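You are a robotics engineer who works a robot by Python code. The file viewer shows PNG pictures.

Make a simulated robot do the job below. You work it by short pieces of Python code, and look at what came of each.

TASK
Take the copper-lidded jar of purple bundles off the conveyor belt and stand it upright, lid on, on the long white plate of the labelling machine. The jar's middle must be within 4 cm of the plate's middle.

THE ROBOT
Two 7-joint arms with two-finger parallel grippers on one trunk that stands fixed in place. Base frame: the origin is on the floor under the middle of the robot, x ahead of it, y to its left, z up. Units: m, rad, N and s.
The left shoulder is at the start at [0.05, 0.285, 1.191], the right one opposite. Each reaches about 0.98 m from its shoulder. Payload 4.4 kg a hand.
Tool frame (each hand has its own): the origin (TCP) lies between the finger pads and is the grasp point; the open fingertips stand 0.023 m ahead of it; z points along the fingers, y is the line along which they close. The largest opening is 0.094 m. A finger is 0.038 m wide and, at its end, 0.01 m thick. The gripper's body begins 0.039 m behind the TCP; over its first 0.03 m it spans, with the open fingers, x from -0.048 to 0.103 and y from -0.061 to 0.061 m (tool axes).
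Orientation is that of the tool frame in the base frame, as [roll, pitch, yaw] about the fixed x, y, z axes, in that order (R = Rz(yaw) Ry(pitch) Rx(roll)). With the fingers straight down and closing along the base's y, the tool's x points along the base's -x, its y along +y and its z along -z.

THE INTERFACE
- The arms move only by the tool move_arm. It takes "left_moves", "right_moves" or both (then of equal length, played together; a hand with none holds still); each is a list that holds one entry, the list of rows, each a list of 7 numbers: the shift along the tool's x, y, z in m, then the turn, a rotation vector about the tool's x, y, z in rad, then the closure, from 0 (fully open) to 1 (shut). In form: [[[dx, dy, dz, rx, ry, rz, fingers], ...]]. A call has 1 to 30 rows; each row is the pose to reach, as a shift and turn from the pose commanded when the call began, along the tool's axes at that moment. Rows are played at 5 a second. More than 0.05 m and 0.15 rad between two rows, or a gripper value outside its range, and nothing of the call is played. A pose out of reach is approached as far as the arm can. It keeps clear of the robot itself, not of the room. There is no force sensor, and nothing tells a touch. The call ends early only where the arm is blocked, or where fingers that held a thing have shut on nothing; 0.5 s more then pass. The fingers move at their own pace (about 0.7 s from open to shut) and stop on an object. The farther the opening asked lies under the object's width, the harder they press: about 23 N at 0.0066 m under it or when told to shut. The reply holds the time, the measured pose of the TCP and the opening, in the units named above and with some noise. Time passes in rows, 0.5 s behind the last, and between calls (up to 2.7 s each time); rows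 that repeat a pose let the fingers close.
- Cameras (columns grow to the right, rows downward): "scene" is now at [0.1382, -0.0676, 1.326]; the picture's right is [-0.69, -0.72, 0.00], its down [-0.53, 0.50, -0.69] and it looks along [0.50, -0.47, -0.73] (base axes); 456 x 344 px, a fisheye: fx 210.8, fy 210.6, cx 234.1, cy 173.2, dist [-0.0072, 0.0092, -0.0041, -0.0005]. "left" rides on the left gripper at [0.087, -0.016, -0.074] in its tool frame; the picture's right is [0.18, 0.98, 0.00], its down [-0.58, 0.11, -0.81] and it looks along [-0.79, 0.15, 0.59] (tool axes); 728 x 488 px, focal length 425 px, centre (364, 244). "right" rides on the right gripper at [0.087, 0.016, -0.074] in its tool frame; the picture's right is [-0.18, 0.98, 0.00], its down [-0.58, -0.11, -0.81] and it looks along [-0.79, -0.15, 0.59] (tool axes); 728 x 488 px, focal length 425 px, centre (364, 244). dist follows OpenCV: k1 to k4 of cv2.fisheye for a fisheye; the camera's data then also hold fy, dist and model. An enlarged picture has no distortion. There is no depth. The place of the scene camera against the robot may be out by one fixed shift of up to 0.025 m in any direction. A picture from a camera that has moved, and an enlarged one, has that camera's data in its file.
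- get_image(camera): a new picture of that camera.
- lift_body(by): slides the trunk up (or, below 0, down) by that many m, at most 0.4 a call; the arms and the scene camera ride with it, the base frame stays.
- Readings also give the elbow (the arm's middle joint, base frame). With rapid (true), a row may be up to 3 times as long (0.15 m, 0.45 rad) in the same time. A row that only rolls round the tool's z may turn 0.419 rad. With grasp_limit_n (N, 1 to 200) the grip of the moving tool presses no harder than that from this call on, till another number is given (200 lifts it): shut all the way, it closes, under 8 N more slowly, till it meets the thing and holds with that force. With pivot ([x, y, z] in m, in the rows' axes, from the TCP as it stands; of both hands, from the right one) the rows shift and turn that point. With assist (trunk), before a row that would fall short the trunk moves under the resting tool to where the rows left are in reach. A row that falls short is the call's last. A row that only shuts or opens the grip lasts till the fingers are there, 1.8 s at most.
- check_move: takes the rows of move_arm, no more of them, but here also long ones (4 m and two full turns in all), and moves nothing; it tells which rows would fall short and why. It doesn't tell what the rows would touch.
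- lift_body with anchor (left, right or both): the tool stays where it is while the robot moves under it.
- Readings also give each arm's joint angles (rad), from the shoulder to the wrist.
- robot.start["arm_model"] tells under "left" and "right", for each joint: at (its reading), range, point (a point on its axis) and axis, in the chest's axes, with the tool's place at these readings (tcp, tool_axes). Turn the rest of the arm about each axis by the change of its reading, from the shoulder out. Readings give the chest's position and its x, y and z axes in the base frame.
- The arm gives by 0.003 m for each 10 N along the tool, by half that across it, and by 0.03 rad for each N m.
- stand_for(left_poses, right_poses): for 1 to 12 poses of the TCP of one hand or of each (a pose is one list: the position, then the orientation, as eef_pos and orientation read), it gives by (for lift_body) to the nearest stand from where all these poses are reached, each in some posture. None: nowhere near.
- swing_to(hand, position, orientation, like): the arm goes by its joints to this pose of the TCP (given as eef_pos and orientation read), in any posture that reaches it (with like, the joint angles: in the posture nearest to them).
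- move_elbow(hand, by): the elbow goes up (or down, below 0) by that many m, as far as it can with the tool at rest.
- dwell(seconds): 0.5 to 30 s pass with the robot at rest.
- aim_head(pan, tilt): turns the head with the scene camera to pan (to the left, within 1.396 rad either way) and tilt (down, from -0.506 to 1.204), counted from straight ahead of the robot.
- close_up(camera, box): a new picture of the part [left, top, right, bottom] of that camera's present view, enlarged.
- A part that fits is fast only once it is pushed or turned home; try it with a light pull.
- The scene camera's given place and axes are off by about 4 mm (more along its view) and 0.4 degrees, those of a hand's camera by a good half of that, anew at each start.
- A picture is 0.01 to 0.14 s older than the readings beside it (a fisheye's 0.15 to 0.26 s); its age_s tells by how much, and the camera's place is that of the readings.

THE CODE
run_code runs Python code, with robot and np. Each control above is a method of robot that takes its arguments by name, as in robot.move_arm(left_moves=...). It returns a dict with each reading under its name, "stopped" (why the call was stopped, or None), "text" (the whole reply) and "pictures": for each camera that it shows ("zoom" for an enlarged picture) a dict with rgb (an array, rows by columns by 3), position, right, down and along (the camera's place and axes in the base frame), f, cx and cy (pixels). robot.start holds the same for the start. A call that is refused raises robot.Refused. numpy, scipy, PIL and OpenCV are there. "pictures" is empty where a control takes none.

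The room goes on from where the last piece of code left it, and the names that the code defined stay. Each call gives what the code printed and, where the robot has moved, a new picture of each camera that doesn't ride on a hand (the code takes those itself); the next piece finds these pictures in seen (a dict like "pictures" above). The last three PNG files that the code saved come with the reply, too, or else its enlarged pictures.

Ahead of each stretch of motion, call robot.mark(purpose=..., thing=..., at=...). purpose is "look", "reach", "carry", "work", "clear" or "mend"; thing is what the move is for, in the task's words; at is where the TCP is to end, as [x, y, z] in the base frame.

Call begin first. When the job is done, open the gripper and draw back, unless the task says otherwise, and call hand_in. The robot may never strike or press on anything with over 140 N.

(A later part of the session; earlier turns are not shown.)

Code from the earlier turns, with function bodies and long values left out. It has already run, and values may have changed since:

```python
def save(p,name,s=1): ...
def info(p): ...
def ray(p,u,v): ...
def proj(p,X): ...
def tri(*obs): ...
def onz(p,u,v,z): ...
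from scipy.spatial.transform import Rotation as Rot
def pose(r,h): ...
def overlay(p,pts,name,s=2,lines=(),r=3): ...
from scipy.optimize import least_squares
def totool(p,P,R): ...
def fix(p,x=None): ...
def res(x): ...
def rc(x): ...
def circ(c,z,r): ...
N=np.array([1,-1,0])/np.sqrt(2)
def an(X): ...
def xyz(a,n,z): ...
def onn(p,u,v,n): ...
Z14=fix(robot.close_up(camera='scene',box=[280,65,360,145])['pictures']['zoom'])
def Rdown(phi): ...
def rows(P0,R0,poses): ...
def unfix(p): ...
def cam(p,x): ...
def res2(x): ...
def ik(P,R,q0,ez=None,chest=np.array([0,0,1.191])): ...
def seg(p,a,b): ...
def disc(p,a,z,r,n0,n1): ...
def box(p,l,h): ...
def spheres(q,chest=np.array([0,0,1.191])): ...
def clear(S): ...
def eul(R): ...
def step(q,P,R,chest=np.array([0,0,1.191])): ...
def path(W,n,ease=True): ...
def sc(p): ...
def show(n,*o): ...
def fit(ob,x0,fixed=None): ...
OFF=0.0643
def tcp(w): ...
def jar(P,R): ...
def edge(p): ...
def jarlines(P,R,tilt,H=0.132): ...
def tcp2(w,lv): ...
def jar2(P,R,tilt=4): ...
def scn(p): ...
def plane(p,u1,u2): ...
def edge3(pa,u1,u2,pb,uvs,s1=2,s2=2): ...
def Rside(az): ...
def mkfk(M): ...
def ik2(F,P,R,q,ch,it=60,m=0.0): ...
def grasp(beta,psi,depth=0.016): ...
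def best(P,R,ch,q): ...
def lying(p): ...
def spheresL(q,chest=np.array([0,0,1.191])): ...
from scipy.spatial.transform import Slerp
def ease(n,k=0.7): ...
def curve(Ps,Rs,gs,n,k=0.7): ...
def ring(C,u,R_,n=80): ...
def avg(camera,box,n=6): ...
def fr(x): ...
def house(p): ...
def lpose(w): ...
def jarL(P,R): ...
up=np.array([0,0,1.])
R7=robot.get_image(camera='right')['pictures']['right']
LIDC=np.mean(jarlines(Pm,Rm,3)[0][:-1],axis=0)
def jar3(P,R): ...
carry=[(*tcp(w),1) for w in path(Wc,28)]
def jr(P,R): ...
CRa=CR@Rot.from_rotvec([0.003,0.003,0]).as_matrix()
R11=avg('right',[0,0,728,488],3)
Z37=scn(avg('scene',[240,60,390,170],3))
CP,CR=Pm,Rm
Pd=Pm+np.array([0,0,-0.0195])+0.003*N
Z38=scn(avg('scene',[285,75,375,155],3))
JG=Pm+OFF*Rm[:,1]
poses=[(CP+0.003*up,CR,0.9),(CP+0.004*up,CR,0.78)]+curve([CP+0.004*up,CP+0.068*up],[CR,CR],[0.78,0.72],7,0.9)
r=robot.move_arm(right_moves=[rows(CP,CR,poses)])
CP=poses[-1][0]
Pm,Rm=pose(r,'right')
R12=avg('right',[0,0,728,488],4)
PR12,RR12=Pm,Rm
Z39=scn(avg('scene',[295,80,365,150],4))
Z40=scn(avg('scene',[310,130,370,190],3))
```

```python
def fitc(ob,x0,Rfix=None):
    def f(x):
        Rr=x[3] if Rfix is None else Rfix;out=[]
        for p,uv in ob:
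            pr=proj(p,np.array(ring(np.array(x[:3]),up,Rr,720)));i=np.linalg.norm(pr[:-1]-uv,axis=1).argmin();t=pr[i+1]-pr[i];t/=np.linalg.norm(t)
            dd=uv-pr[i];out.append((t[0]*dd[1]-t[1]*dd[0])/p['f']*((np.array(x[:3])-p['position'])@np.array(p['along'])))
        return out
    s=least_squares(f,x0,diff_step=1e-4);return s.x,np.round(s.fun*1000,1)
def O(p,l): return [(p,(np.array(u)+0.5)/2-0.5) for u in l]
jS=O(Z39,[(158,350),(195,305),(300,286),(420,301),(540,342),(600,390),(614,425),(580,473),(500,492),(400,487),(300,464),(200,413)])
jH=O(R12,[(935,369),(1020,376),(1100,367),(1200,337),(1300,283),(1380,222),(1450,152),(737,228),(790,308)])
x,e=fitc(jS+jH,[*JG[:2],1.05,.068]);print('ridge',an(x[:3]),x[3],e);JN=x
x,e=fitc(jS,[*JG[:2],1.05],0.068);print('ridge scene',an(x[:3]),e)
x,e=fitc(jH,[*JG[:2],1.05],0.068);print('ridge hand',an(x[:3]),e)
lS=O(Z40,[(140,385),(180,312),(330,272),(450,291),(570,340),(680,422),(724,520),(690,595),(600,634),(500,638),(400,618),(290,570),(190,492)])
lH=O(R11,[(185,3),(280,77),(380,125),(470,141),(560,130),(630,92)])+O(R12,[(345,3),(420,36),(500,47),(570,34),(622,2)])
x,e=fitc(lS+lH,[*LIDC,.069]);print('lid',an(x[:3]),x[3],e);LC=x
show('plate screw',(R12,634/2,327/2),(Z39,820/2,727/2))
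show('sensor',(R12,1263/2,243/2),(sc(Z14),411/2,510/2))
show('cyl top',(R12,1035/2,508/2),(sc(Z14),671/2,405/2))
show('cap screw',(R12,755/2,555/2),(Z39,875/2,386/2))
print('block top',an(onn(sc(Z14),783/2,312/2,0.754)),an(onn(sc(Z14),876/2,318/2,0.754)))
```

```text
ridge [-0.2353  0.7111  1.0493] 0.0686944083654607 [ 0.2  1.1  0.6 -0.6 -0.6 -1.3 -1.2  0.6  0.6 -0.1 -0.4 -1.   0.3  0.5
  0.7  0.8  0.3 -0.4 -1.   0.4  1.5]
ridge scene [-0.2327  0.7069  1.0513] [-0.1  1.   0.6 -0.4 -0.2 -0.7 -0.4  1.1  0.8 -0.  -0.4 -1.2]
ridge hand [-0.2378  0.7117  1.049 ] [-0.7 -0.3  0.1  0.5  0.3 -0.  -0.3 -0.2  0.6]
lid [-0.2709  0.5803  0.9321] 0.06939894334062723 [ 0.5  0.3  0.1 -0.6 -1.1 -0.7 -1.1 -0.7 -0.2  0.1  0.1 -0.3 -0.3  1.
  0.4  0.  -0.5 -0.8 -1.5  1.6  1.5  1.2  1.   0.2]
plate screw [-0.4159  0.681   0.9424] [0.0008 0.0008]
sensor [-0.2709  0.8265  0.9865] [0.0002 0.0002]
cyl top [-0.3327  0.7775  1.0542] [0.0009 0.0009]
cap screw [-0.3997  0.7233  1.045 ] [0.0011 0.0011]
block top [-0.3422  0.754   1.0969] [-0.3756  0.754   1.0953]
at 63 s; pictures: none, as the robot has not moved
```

```python
CP=Pm;CR=Slerp([0,1],Rot.from_matrix([CR,Rm]))(0.6).as_matrix()
Rl=Rdown(88);Pl=xyz(-0.2705,0.579,0.9365)-0.0632*Rl[:,1]
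poses=curve([CP,xyz(-0.298,0.585,1.095),Pl+0.075*up,Pl+0.03*up,Pl],[CR,Rdown(85),Rl,Rl,Rl],[0.72,0.66,0.66,0.66,0.66],14,0.85)
ck=robot.check_move(right_moves=[rows(CP,CR,poses)])['text'];print(ck);assert ck=='every row is in reach'
robot.mark(purpose='mend',thing='copper lid',at=Pl.tolist())
r=robot.move_arm(right_moves=[rows(CP,CR,poses+[(Pl,Rl,1.0)])]);CP,CR=Pl,Rl
Pm,Rm=pose(r,'right');print(r['stopped'],an(Pm),an(CP),Rot.from_matrix(CR.T@Rm).as_rotvec(),r['right_gripper_width'],r['right_joint angles'])
R13=avg('right',[0,0,728,488],3);PR13,RR13=Pm,Rm;print(edge(R13))
overlay(R13,[],'r13.png',2,[ring(LC[:3],up,.0694)])
Z41=scn(avg('scene',[310,130,370,190],3));overlay(Z41,[],'z41.png',2,[ring(LC[:3],up,.0693)])
```

```text
every row is in reach
None [-0.3123  0.5335  0.9367] [-0.3136  0.5328  0.9365] [-0.00560796 -0.00598568 -0.00512701] 0.0124 [1.553, 2.365, -1.855, 2.382, -1.785, 1.353, -1.503]
[np.int64(278), np.int64(268), np.int64(254)]
at 66 s; pictures: scene, r13.png, z41.png
```

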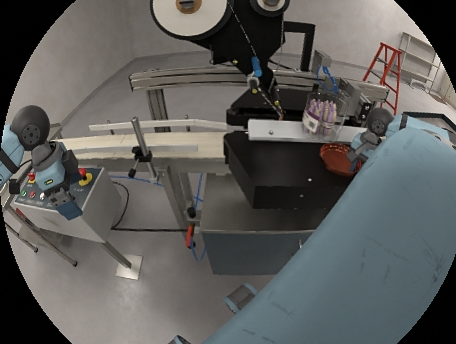

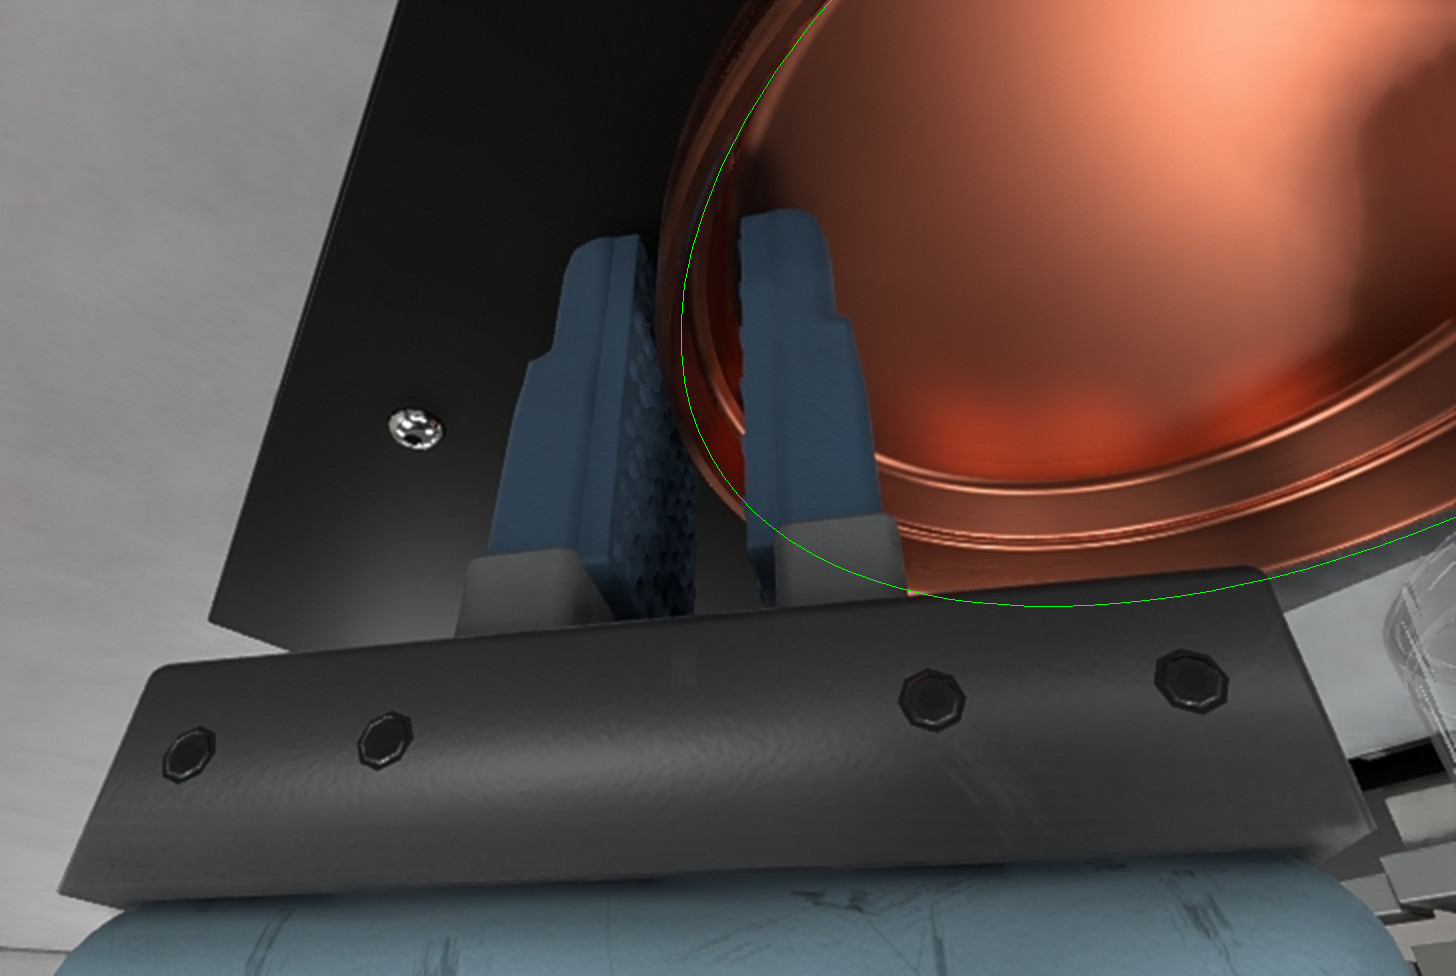

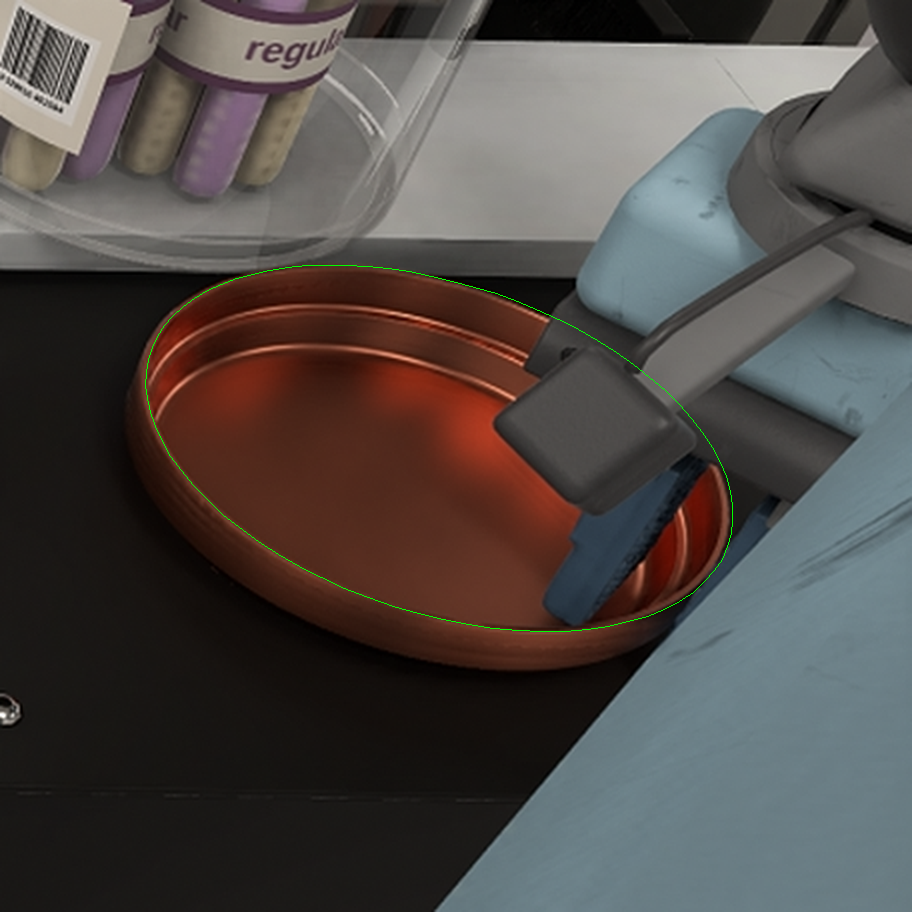

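```python
OFF=0.0625
w1=an(Pm+OFF*Rm[:,1]);print(w1)
Wl=[(w1[0],w1[1],w1[2],88),(w1[0]-0.002,w1[1]-0.009,w1[2]+0.003,88),(-0.275,0.559,0.965,90),(-0.272,0.559,1.07,94),(-0.262,0.60,1.125,97),(-0.243,0.685,1.128,100),(-0.236,0.711,1.112,100)]
pp=path(Wl,22)
poses=[(*tcp(w),1) for w in pp]
print(np.round([np.hypot(w[0]+.236,w[1]-.711)-0.1375 for w in pp],3),np.round(pp[:,2],3))
CP=Pm;CR=Slerp([0,1],Rot.from_matrix([CR,Rm]))(0.6).as_matrix()
ck=robot.check_move(right_moves=[rows(CP,CR,poses)])['text'];print(ck);assert ck=='every row is in reach'
robot.mark(purpose='mend',thing='copper lid',at=tcp((-0.236,0.711,1.0705,100))[0].tolist())
r=robot.move_arm(right_moves=[rows(CP,CR,poses)]);CP,CR=poses[-1][:2]
Pm,Rm=pose(r,'right');print(r['stopped'],an(Pm),an(CP),Rot.from_matrix(CR.T@Rm).as_rotvec(),r['right_gripper_width'],r['right_joint angles'])
R14=avg('right',[0,0,728,488],3);print(edge(R14));save(R14,'r14.png',2)
Z42=scn(avg('scene',[295,78,365,148],4));Z42['rgb']=(255*(Z42['f32']/255.)**0.75).astype(np.uint8);save(Z42,'z42.png',3)
```

```text
[-0.2695  0.579   0.937 ]
[ 0.005  0.011  0.017  0.019  0.019  0.019  0.019  0.019  0.019  0.019
  0.012 -0.002 -0.018 -0.034 -0.052 -0.071 -0.089 -0.104 -0.116 -0.125
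 -0.133 -0.137] [0.939 0.943 0.952 0.966 0.98  0.997 1.015 1.034 1.054 1.072 1.092 1.112
 1.124 1.126 1.127 1.127 1.128 1.128 1.127 1.122 1.116 1.112]
every row is in reach
None [-0.2889  0.6755  1.1108] [-0.2872  0.6752  1.112 ] [0.00358432 0.00500597 0.00332026] 0.012 [1.356, 2.058, -1.232, 2.039, -1.41, 1.66, -1.738]
[np.int64(271), np.int64(259), np.int64(243)]
at 71 s; pictures: scene, r14.png, z42.png
```

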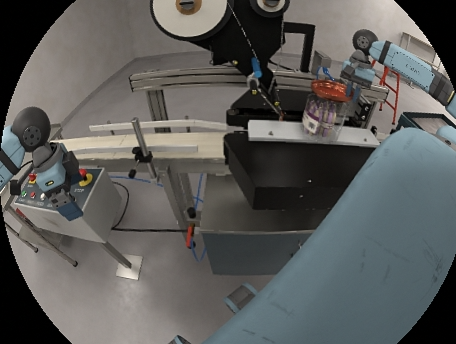

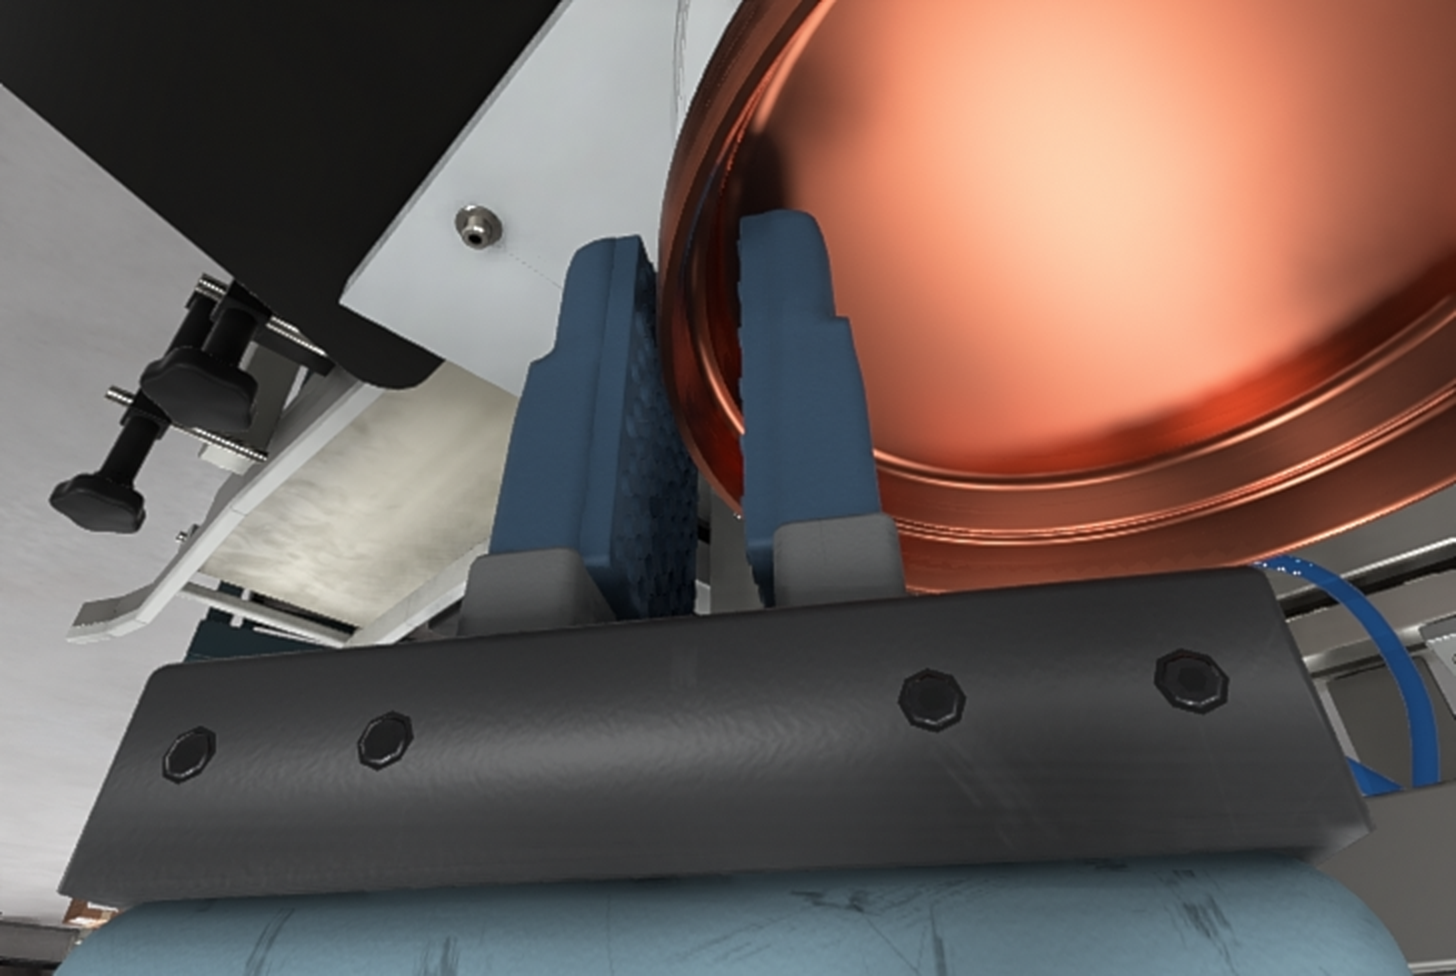

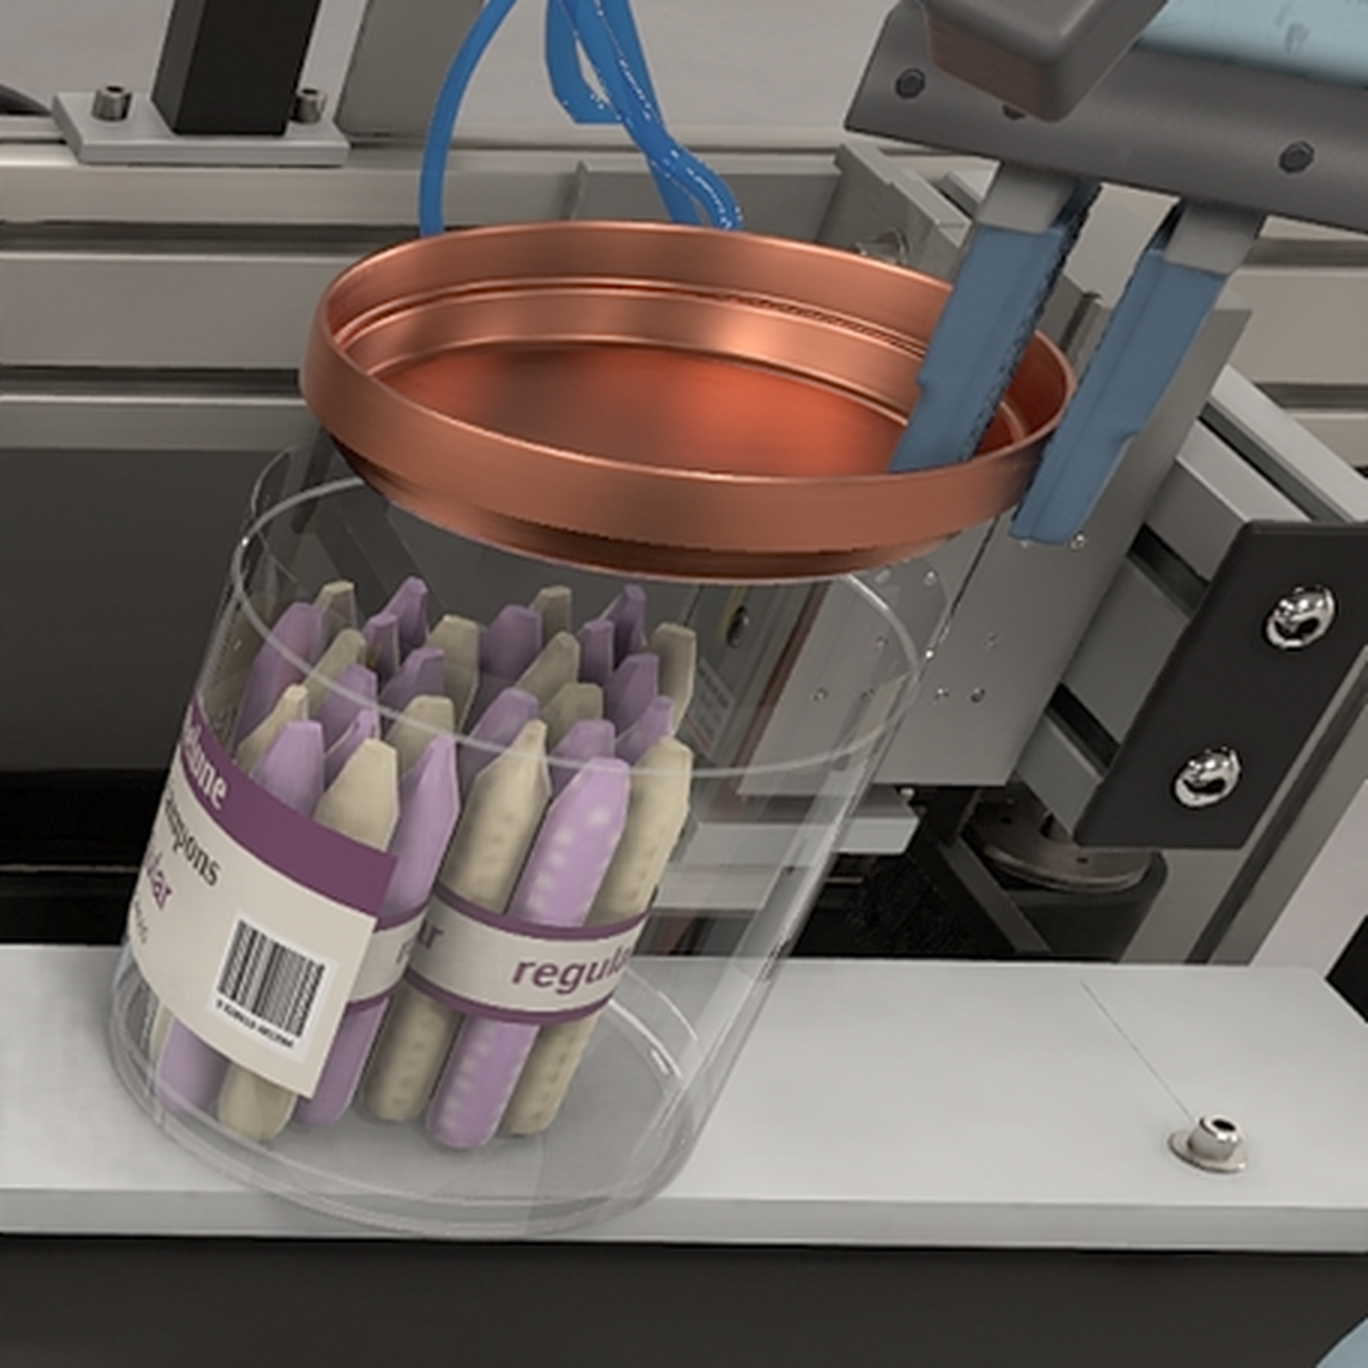

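```python
def O3(p,l): return [(p,(np.array(u)+0.5)/3-0.5) for u in l]
jS2=O3(Z42,[(236,570),(255,525),(300,495),(350,482),(260,632),(320,684),(420,730),(520,757),(700,773),(800,760),(880,724),(920,660),(895,608),(860,582)])
lS2=O3(Z42,[(322,315),(345,270),(420,238),(570,221),(700,226),(850,254),(940,283),(1045,340),(1077,385),(1040,437),(950,468),(800,481),(650,473),(500,442),(400,400),(345,358)])
lH2=O(R14,[(738,512),(700,465),(672,395),(664,330),(672,255),(700,170),(750,78),(806,2),(1280,555),(1370,523),(1452,484)])
Z43=avg('right',[300,0,480,290],3);Z43['rgb']=(255*(Z43['f32']/255.)**0.6).astype(np.uint8)
def dist(p,uv,C,u,Rr):
    pr=proj(p,np.array(ring(C,u,Rr,361)));i=np.linalg.norm(pr[:-1]-uv,axis=1).argmin();t=pr[i+1]-pr[i];t/=np.linalg.norm(t)
    dd=uv-pr[i];return (t[0]*dd[1]-t[1]*dd[0])/p['f']*((C-p['position'])@np.array(p['along']))
def hc(p,R,x): return fix(p,np.r_[R@x[3:6],R@x[6:9]])
def ff(x):
    out=[];S_=lambda p:fix(p,np.r_[x[:3],0,0,0]);ul=up+x[16]*Rm[:,0]+x[17]*Rm[:,1];ul/=np.linalg.norm(ul)
    for p,uv in jS2: out.append(dist(S_(p),uv,x[9:12],up,x[12])/0.0005)
    for p,uv in jH: out.append(dist(hc(p,RR12,x),uv,x[9:12],up,x[12])/0.0007)
    for p,uv in lS2: out.append(dist(S_(p),uv,x[13:16],ul,x[18])/0.0005)
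    for p,uv in lH2: out.append(dist(hc(p,Rm,x),uv,x[13:16],ul,x[18])/0.0007)
    out+=list(x[:3]/0.003)+list(x[3:6]/0.002)+list(x[6:9]/0.004)+[(x[18]-x[12]-0.001)/0.0007]
    return out
x0=np.r_[np.zeros(9),JN[:3],0.0685,Pm+0.063*Rm[:,1]-0.008*up,0,0.05,0.0694]
s=least_squares(lambda d:ff(x0+(d-1)*0.01),np.ones(19),diff_step=1e-3);x=x0+(s.x-1)*0.01
print(np.round(x[:9],4),'jar',an(x[9:12]),x[12],'lid',an(x[13:16]),x[18],'tilt',np.degrees(x[16:18]),np.round(s.fun,1))
print('lid in tool',Rm.T@(x[13:16]-Pm))
ul=up+x[16]*Rm[:,0]+x[17]*Rm[:,1];ul/=np.linalg.norm(ul);XF=x.copy()
overlay(fix(Z42,np.r_[x[:3],0,0,0]),[],'a.png',3,[ring(x[9:12],up,x[12]),ring(x[13:16],ul,x[18]),ring(x[13:16]-0.0145*ul,ul,x[18]),ring(x[13:16]-0.025*ul,ul,0.062),ring(np.r_[x[9:11],0.934],up,0.066)])
overlay(hc(Z43,Rm,x),[],'b.png',2,[ring(x[9:12],up,x[12]),ring(x[13:16],ul,x[18])])
```

```text
[-0.0008 -0.0012 -0.0011  0.0018 -0.0007 -0.0005 -0.0008  0.0022 -0.0002] jar [-0.2356  0.71    1.0488] 0.06861898482051924 lid [-0.2387  0.7106  1.104 ] 0.06888386566923084 tilt [-0.3438925  2.2786279] [-1.  -0.4  0.2 -0.8  0.7  2.   1.7  1.1 -0.1 -1.2 -3.   0.9  2.1  0.2
 -0.5 -0.   0.4  0.9  0.4 -0.1 -0.7 -0.2  1.2 -0.8  0.5  0.4  0.1  0.4
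 -0.4 -0.9 -0.3  1.3 -0.5 -0.9 -0.7  0.7  1.3  0.4 -0.9 -0.1 -0.3 -0.5
 -0.3 -0.1  0.   0.1  0.2 -0.1  0.  -0.3 -0.3 -0.4 -0.4  0.9 -0.3 -0.2
 -0.2  0.6 -0.  -1.1]
lid in tool [0.00018667 0.06119601 0.00656419]
at 71 s; pictures: a.png, b.png
```

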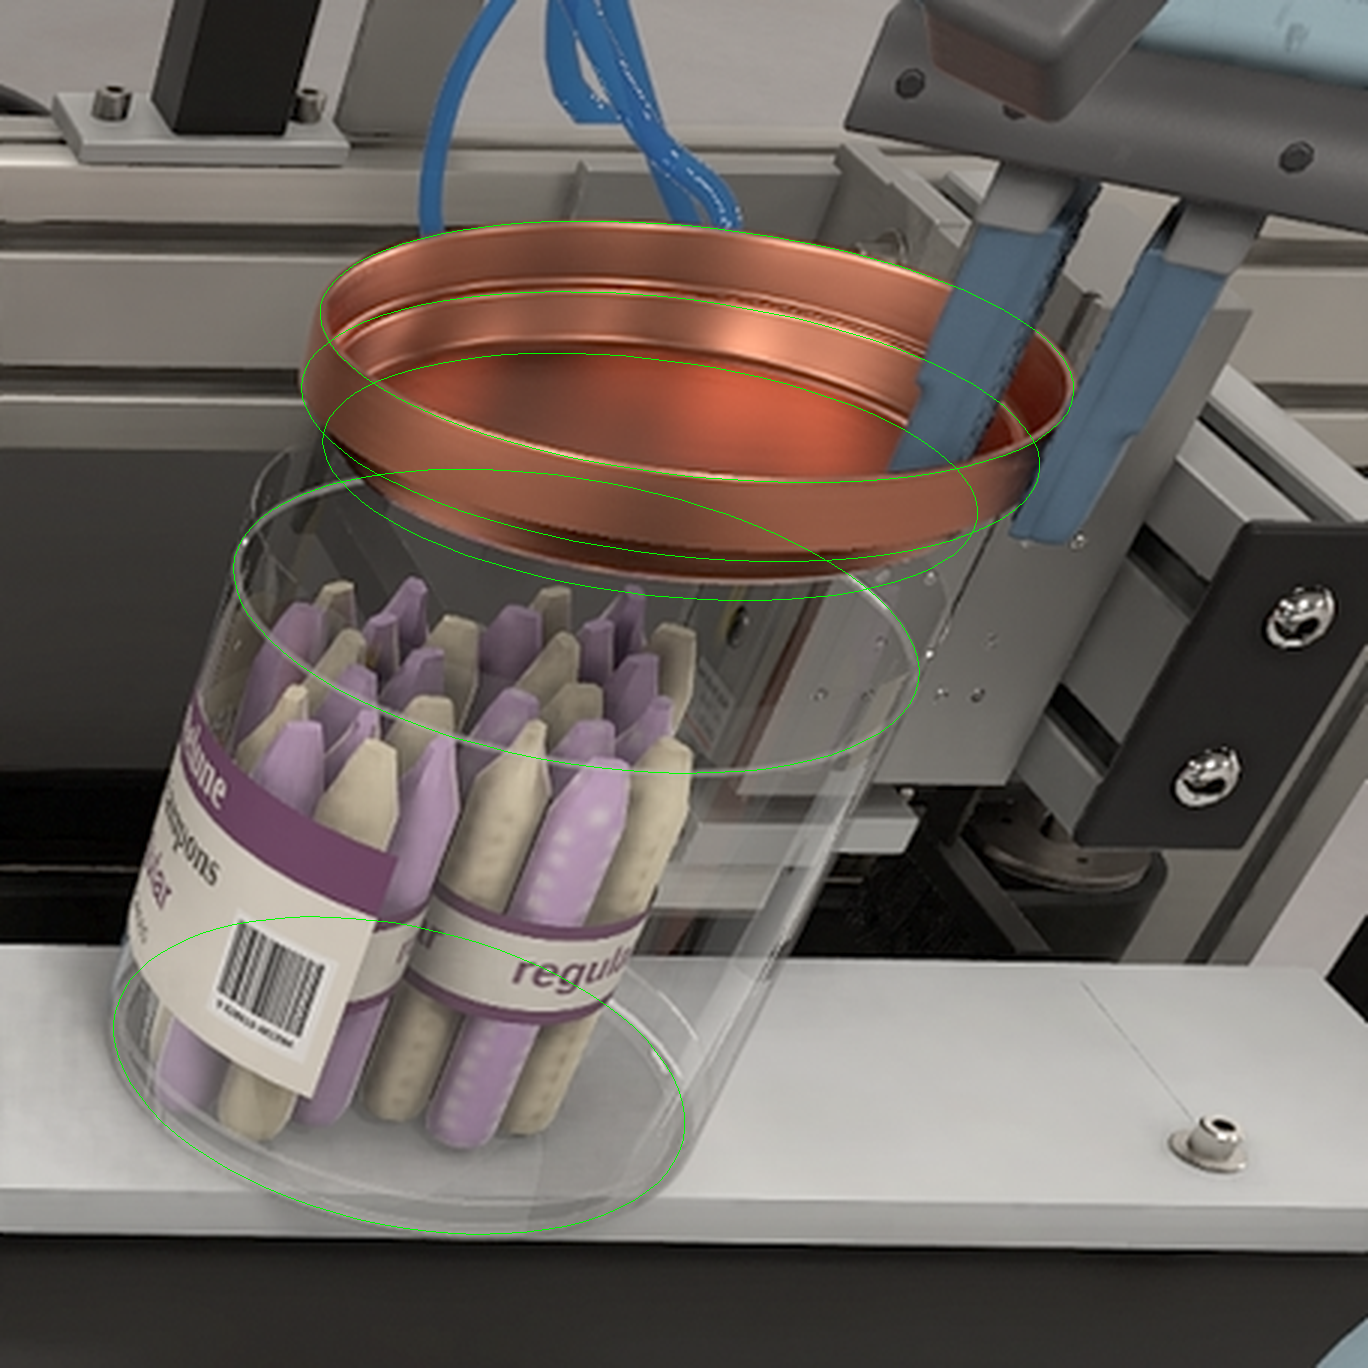

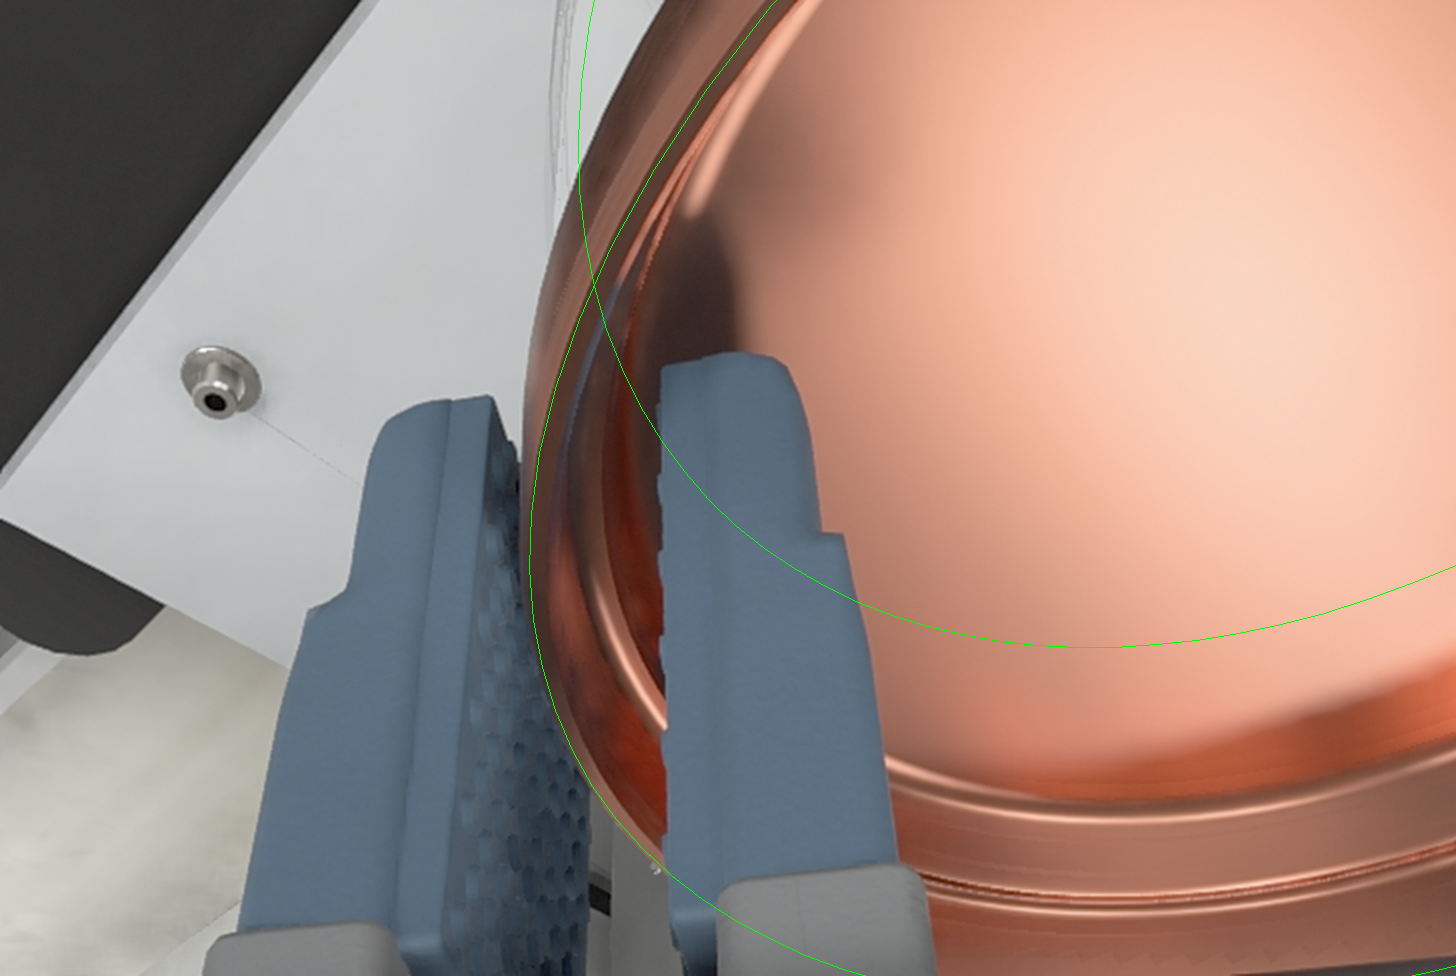

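```python
CP=Pm;CR=Rm
Lc=XF[13:16];Mrot=Rot.from_rotvec(np.cross(ul,up)).as_matrix()
sh=0.0020*Rm[:,0]+0.0015*Rm[:,1];sh[2]=0
def lidpose(t,dz):
    M=Rot.from_rotvec(t*np.cross(ul,up)).as_matrix();return Lc+t*sh-dz*up+M@(CP-Lc),M@CR,1
poses=[lidpose(t,dz) for t,dz in [(0.35,0.002),(0.8,0.007),(1,0.013),(1,0.018),(1,0.023),(1,0.028),(1,0.032),(1,0.035),(1,0.037)]]
r=robot.move_arm(right_moves=[rows(CP,CR,poses)]);CP,CR=poses[-1][:2]
Pm,Rm=pose(r,'right');print(r['stopped'],an(Pm),an(CP),Rot.from_matrix(CR.T@Rm).as_rotvec(),r['right_gripper_width'])
R15=avg('right',[0,0,728,488],3);print(edge(R15));save(R15,'r15.png',1)
Z44=scn(avg('scene',[295,78,365,148],4));Z44['rgb']=(255*(Z44['f32']/255.)**0.75).astype(np.uint8);save(Z44,'z44.png',3)
```

```text
None [-0.2861  0.6734  1.0852] [-0.2866  0.6746  1.0714] [-0.01242784 -0.01107845  0.00161165] 0.0124
[np.int64(290), np.int64(280), np.int64(267)]
at 73 s; pictures: scene, r15.png, z44.png
```

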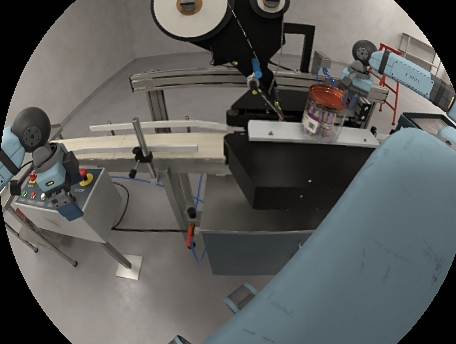

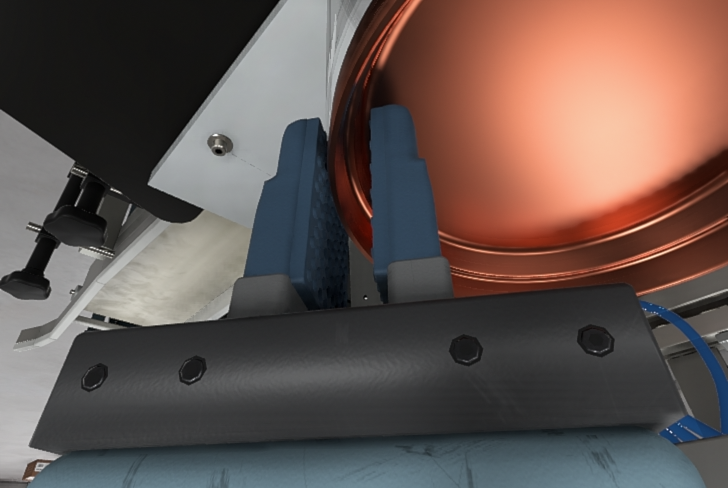

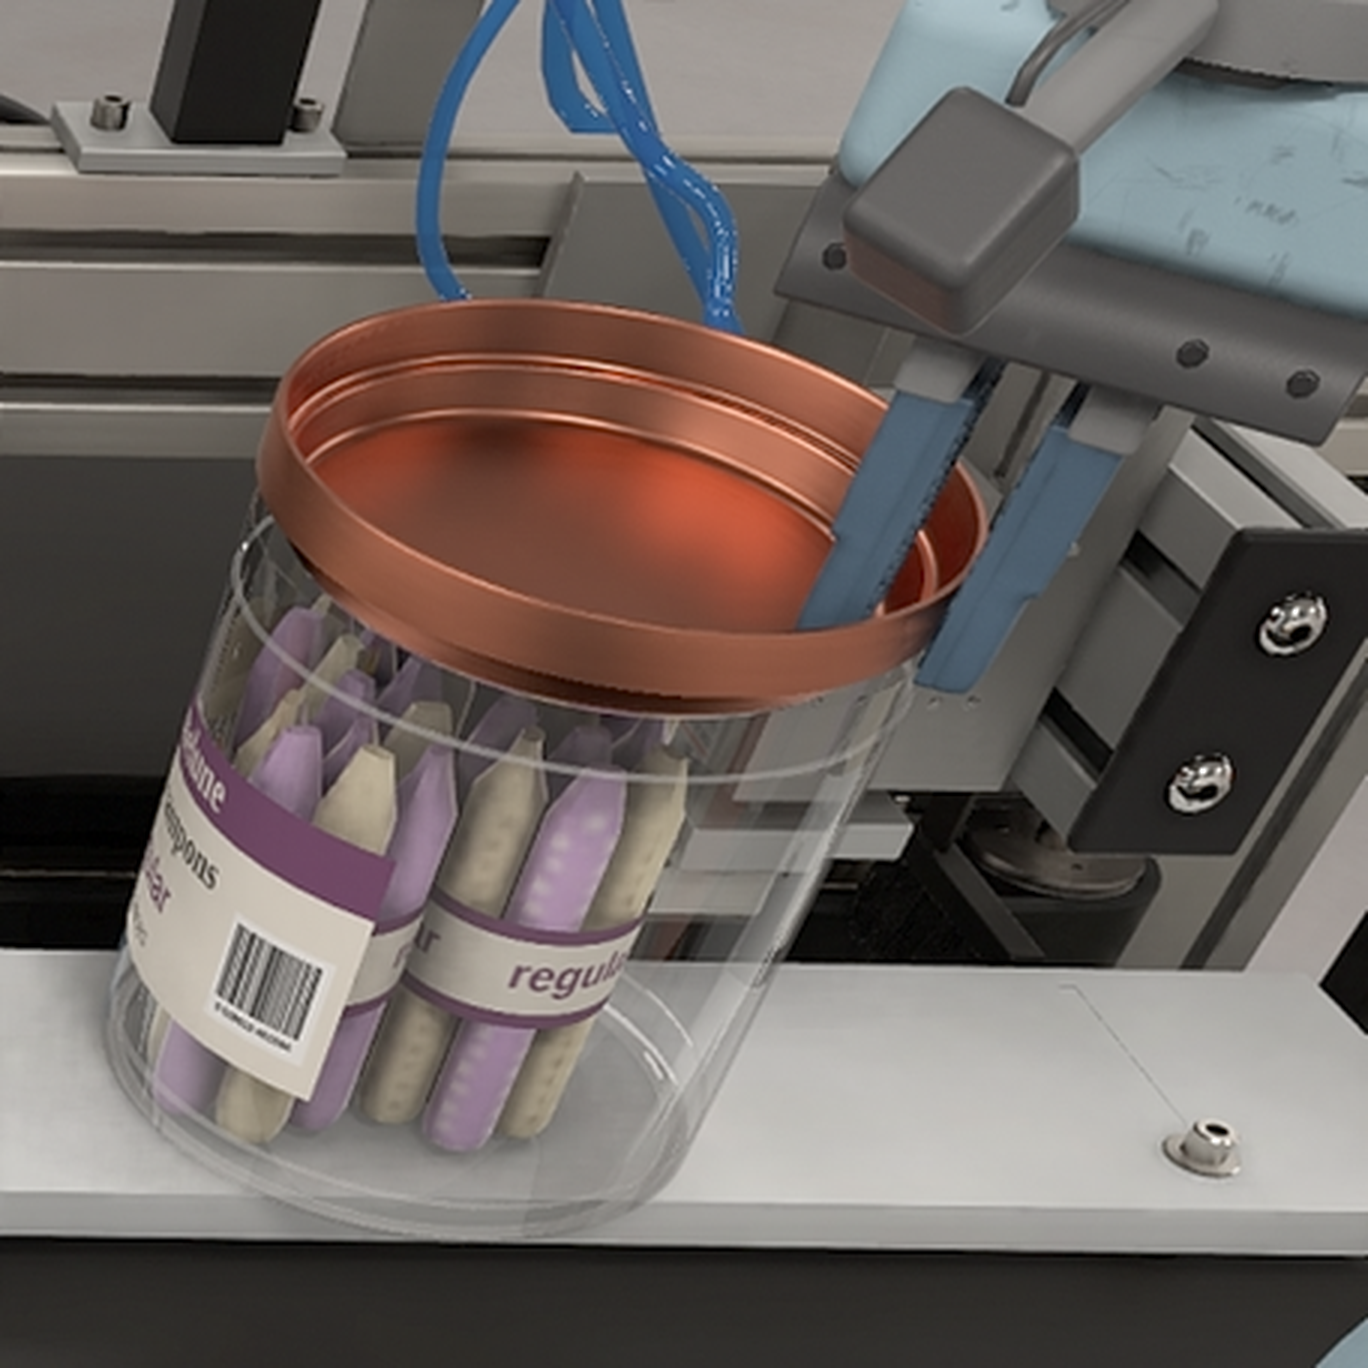

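```python
jS3=O3(Z44,[(233,575),(250,535),(257,637),(317,689),(417,735),(517,762),(697,778),(797,765),(877,729),(913,680)])
lS3=O3(Z44,[(281,400),(305,350),(380,311),(500,297),(650,309),(780,346),(880,395),(965,468),(987,530),(950,592),(870,623),(750,636),(600,618),(480,580),(380,530),(305,462)])
Z45=avg('right',[300,0,728,310],3);Z45['rgb']=(255*(Z45['f32']/255.)**0.6).astype(np.uint8);save(Z45,'z45.png',2)
Z46=scn(avg('scene',[300,80,335,110],6));Z46['rgb']=(255*(Z46['f32']/255.)**0.65).astype(np.uint8);save(Z46,'z46.png',2)
Z47=scn(avg('scene',[322,90,357,120],6));Z47['rgb']=(255*(Z47['f32']/255.)**0.65).astype(np.uint8);save(Z47,'z47.png',2)
xj,e=fitc(jS3,XF[9:12],0.0686);print(an(xj),e)
def fl2(x):
    u=up+x[3]*Rm[:,0]+x[4]*Rm[:,1];u/=np.linalg.norm(u)
    return [dist(p,uv,x[:3],u,0.0689)*1000 for p,uv in lS3]
x0=np.r_[XF[9:11],1.08,0,0];s=least_squares(lambda d:fl2(x0+(d-1)*0.01),np.ones(5),diff_step=1e-3);x=x0+(s.x-1)*0.01
print(an(x[:3]),np.degrees(x[3:]),np.round(s.fun,1),'from grip',an(Pm+Rm@np.array([0.0002,0.0612,0.002])))
```

```text
[-0.2349  0.7116  1.0488] [-0.5 -0.1  0.   0.7  0.5  0.3 -0.2 -0.5 -0.9  0.8]
[-0.2341  0.7089  1.0852] [ 2.75871098 -3.57996514] [ 0.1  0.1 -0.  -0.4  0.2  0.1 -0.   0.  -0.   0.1 -0.3  0.2  0.2 -0.1
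 -0.  -0.2] from grip [-0.236   0.7087  1.0862]
at 73 s; pictures: z45.png, z46.png, z47.png
```

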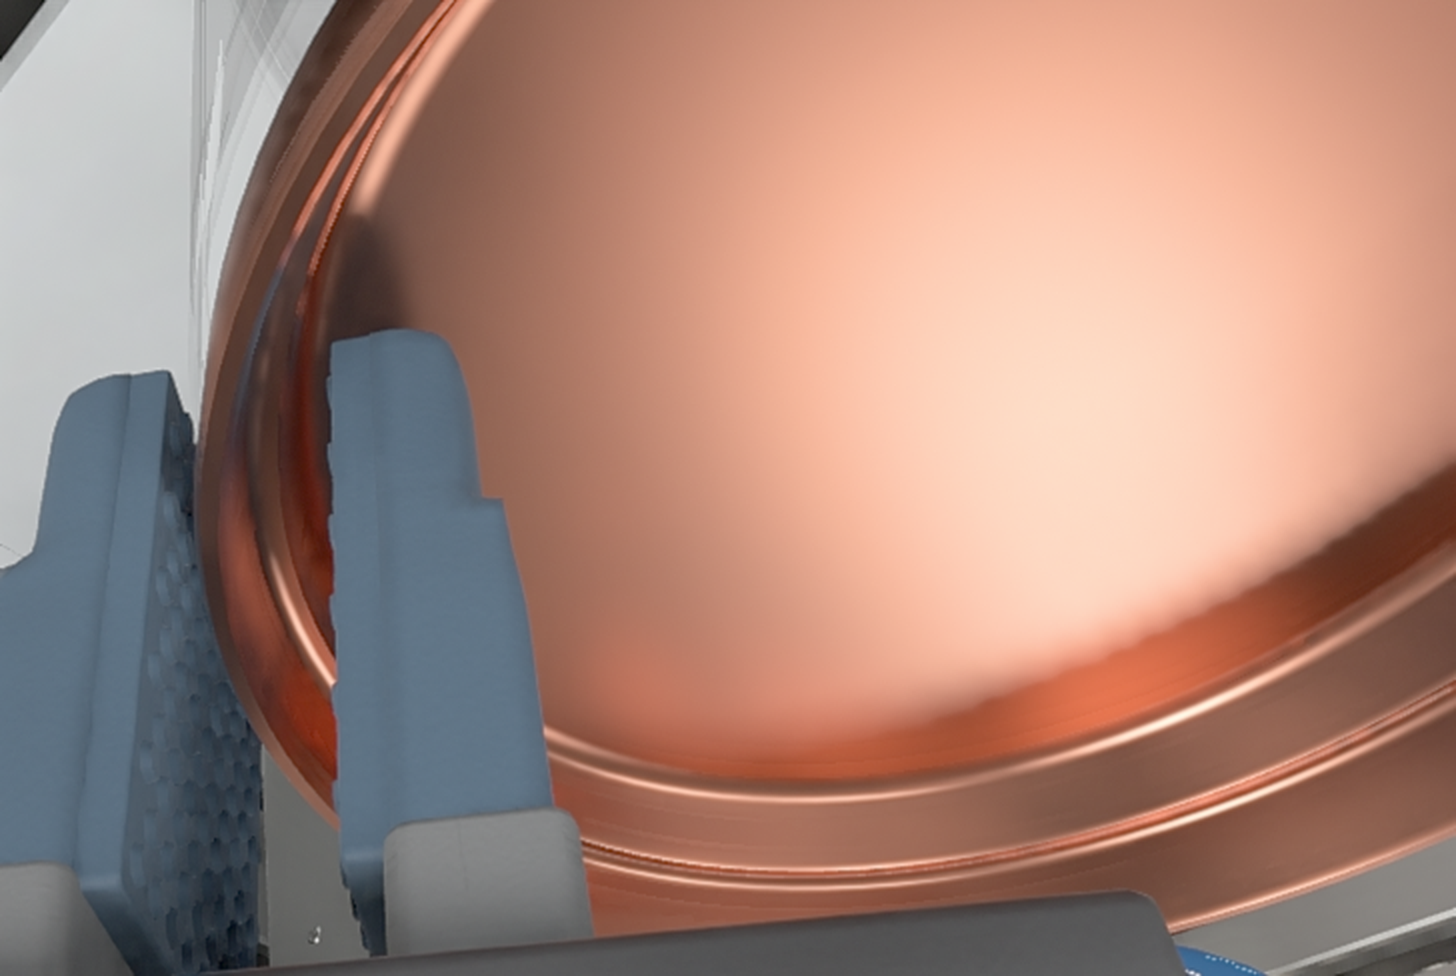

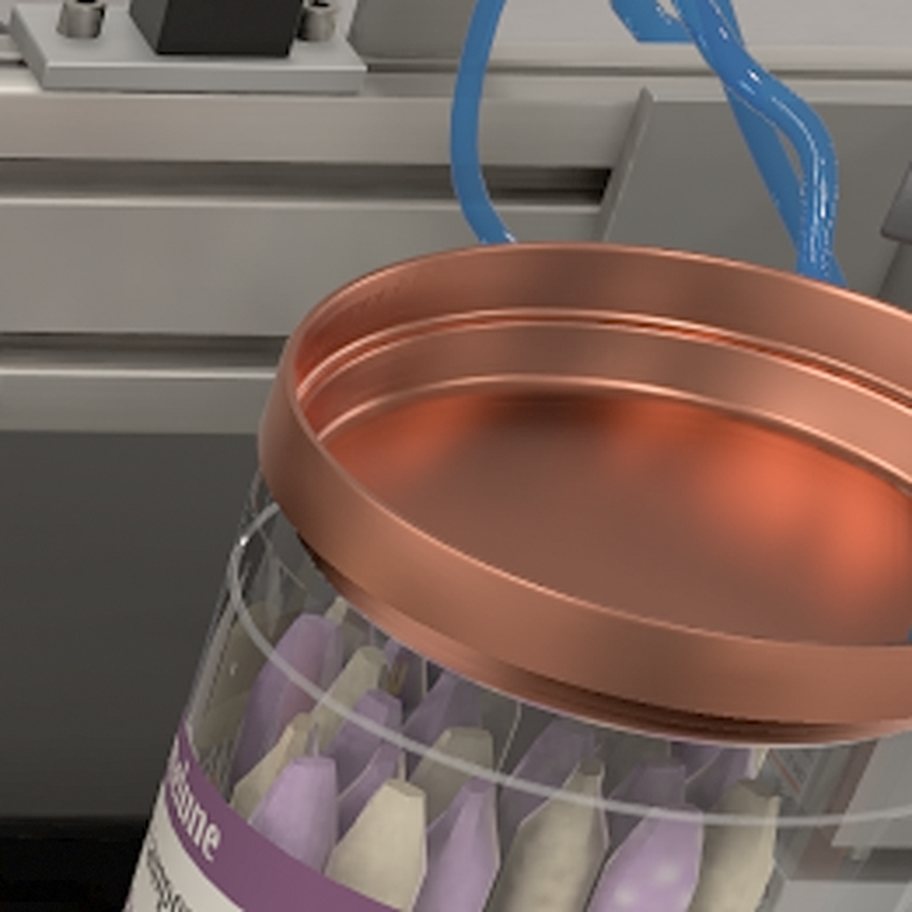

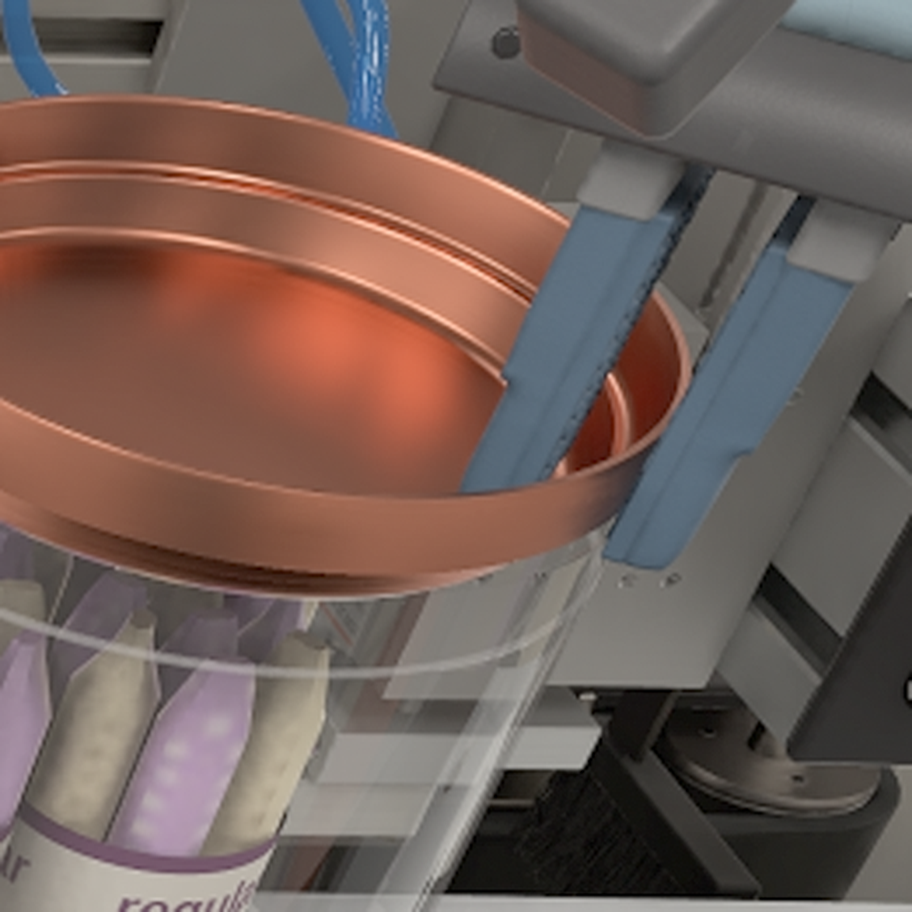

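```python
hx=Rdown(100)[:,0];hy=Rdown(100)[:,1]
sh=0.0015*hx-0.0026*hy
poses=[(CP+dz*up+t*sh,CR,1) for dz,t in [(0.008,0),(0.017,0),(0.023,0.5),(0.024,1)]]
r=robot.move_arm(right_moves=[rows(CP,CR,poses)]);CP,CR=poses[-1][:2]
Pm,Rm=pose(r,'right');print(r['stopped'],an(Pm),an(CP),Rot.from_matrix(CR.T@Rm).as_rotvec(),r['right_gripper_width'])
R16=avg('right',[0,0,728,488],3);print(edge(R16))
Z48=avg('right',[300,0,728,310],3);Z48['rgb']=(255*(Z48['f32']/255.)**1.0).astype(np.uint8);save(Z48,'z48.png',2)
Z49=scn(avg('scene',[295,78,365,148],4));Z49['rgb']=(255*(Z49['f32']/255.)**0.75).astype(np.uint8);save(Z49,'z49.png',3)
```

```text
None [-0.2879  0.6726  1.096 ] [-0.2879  0.6719  1.0954] [-0.00244245  0.00107088 -0.0018818 ] 0.0121
[np.int64(278), np.int64(267), np.int64(251)]
at 74 s; pictures: scene, z48.png, z49.png
```

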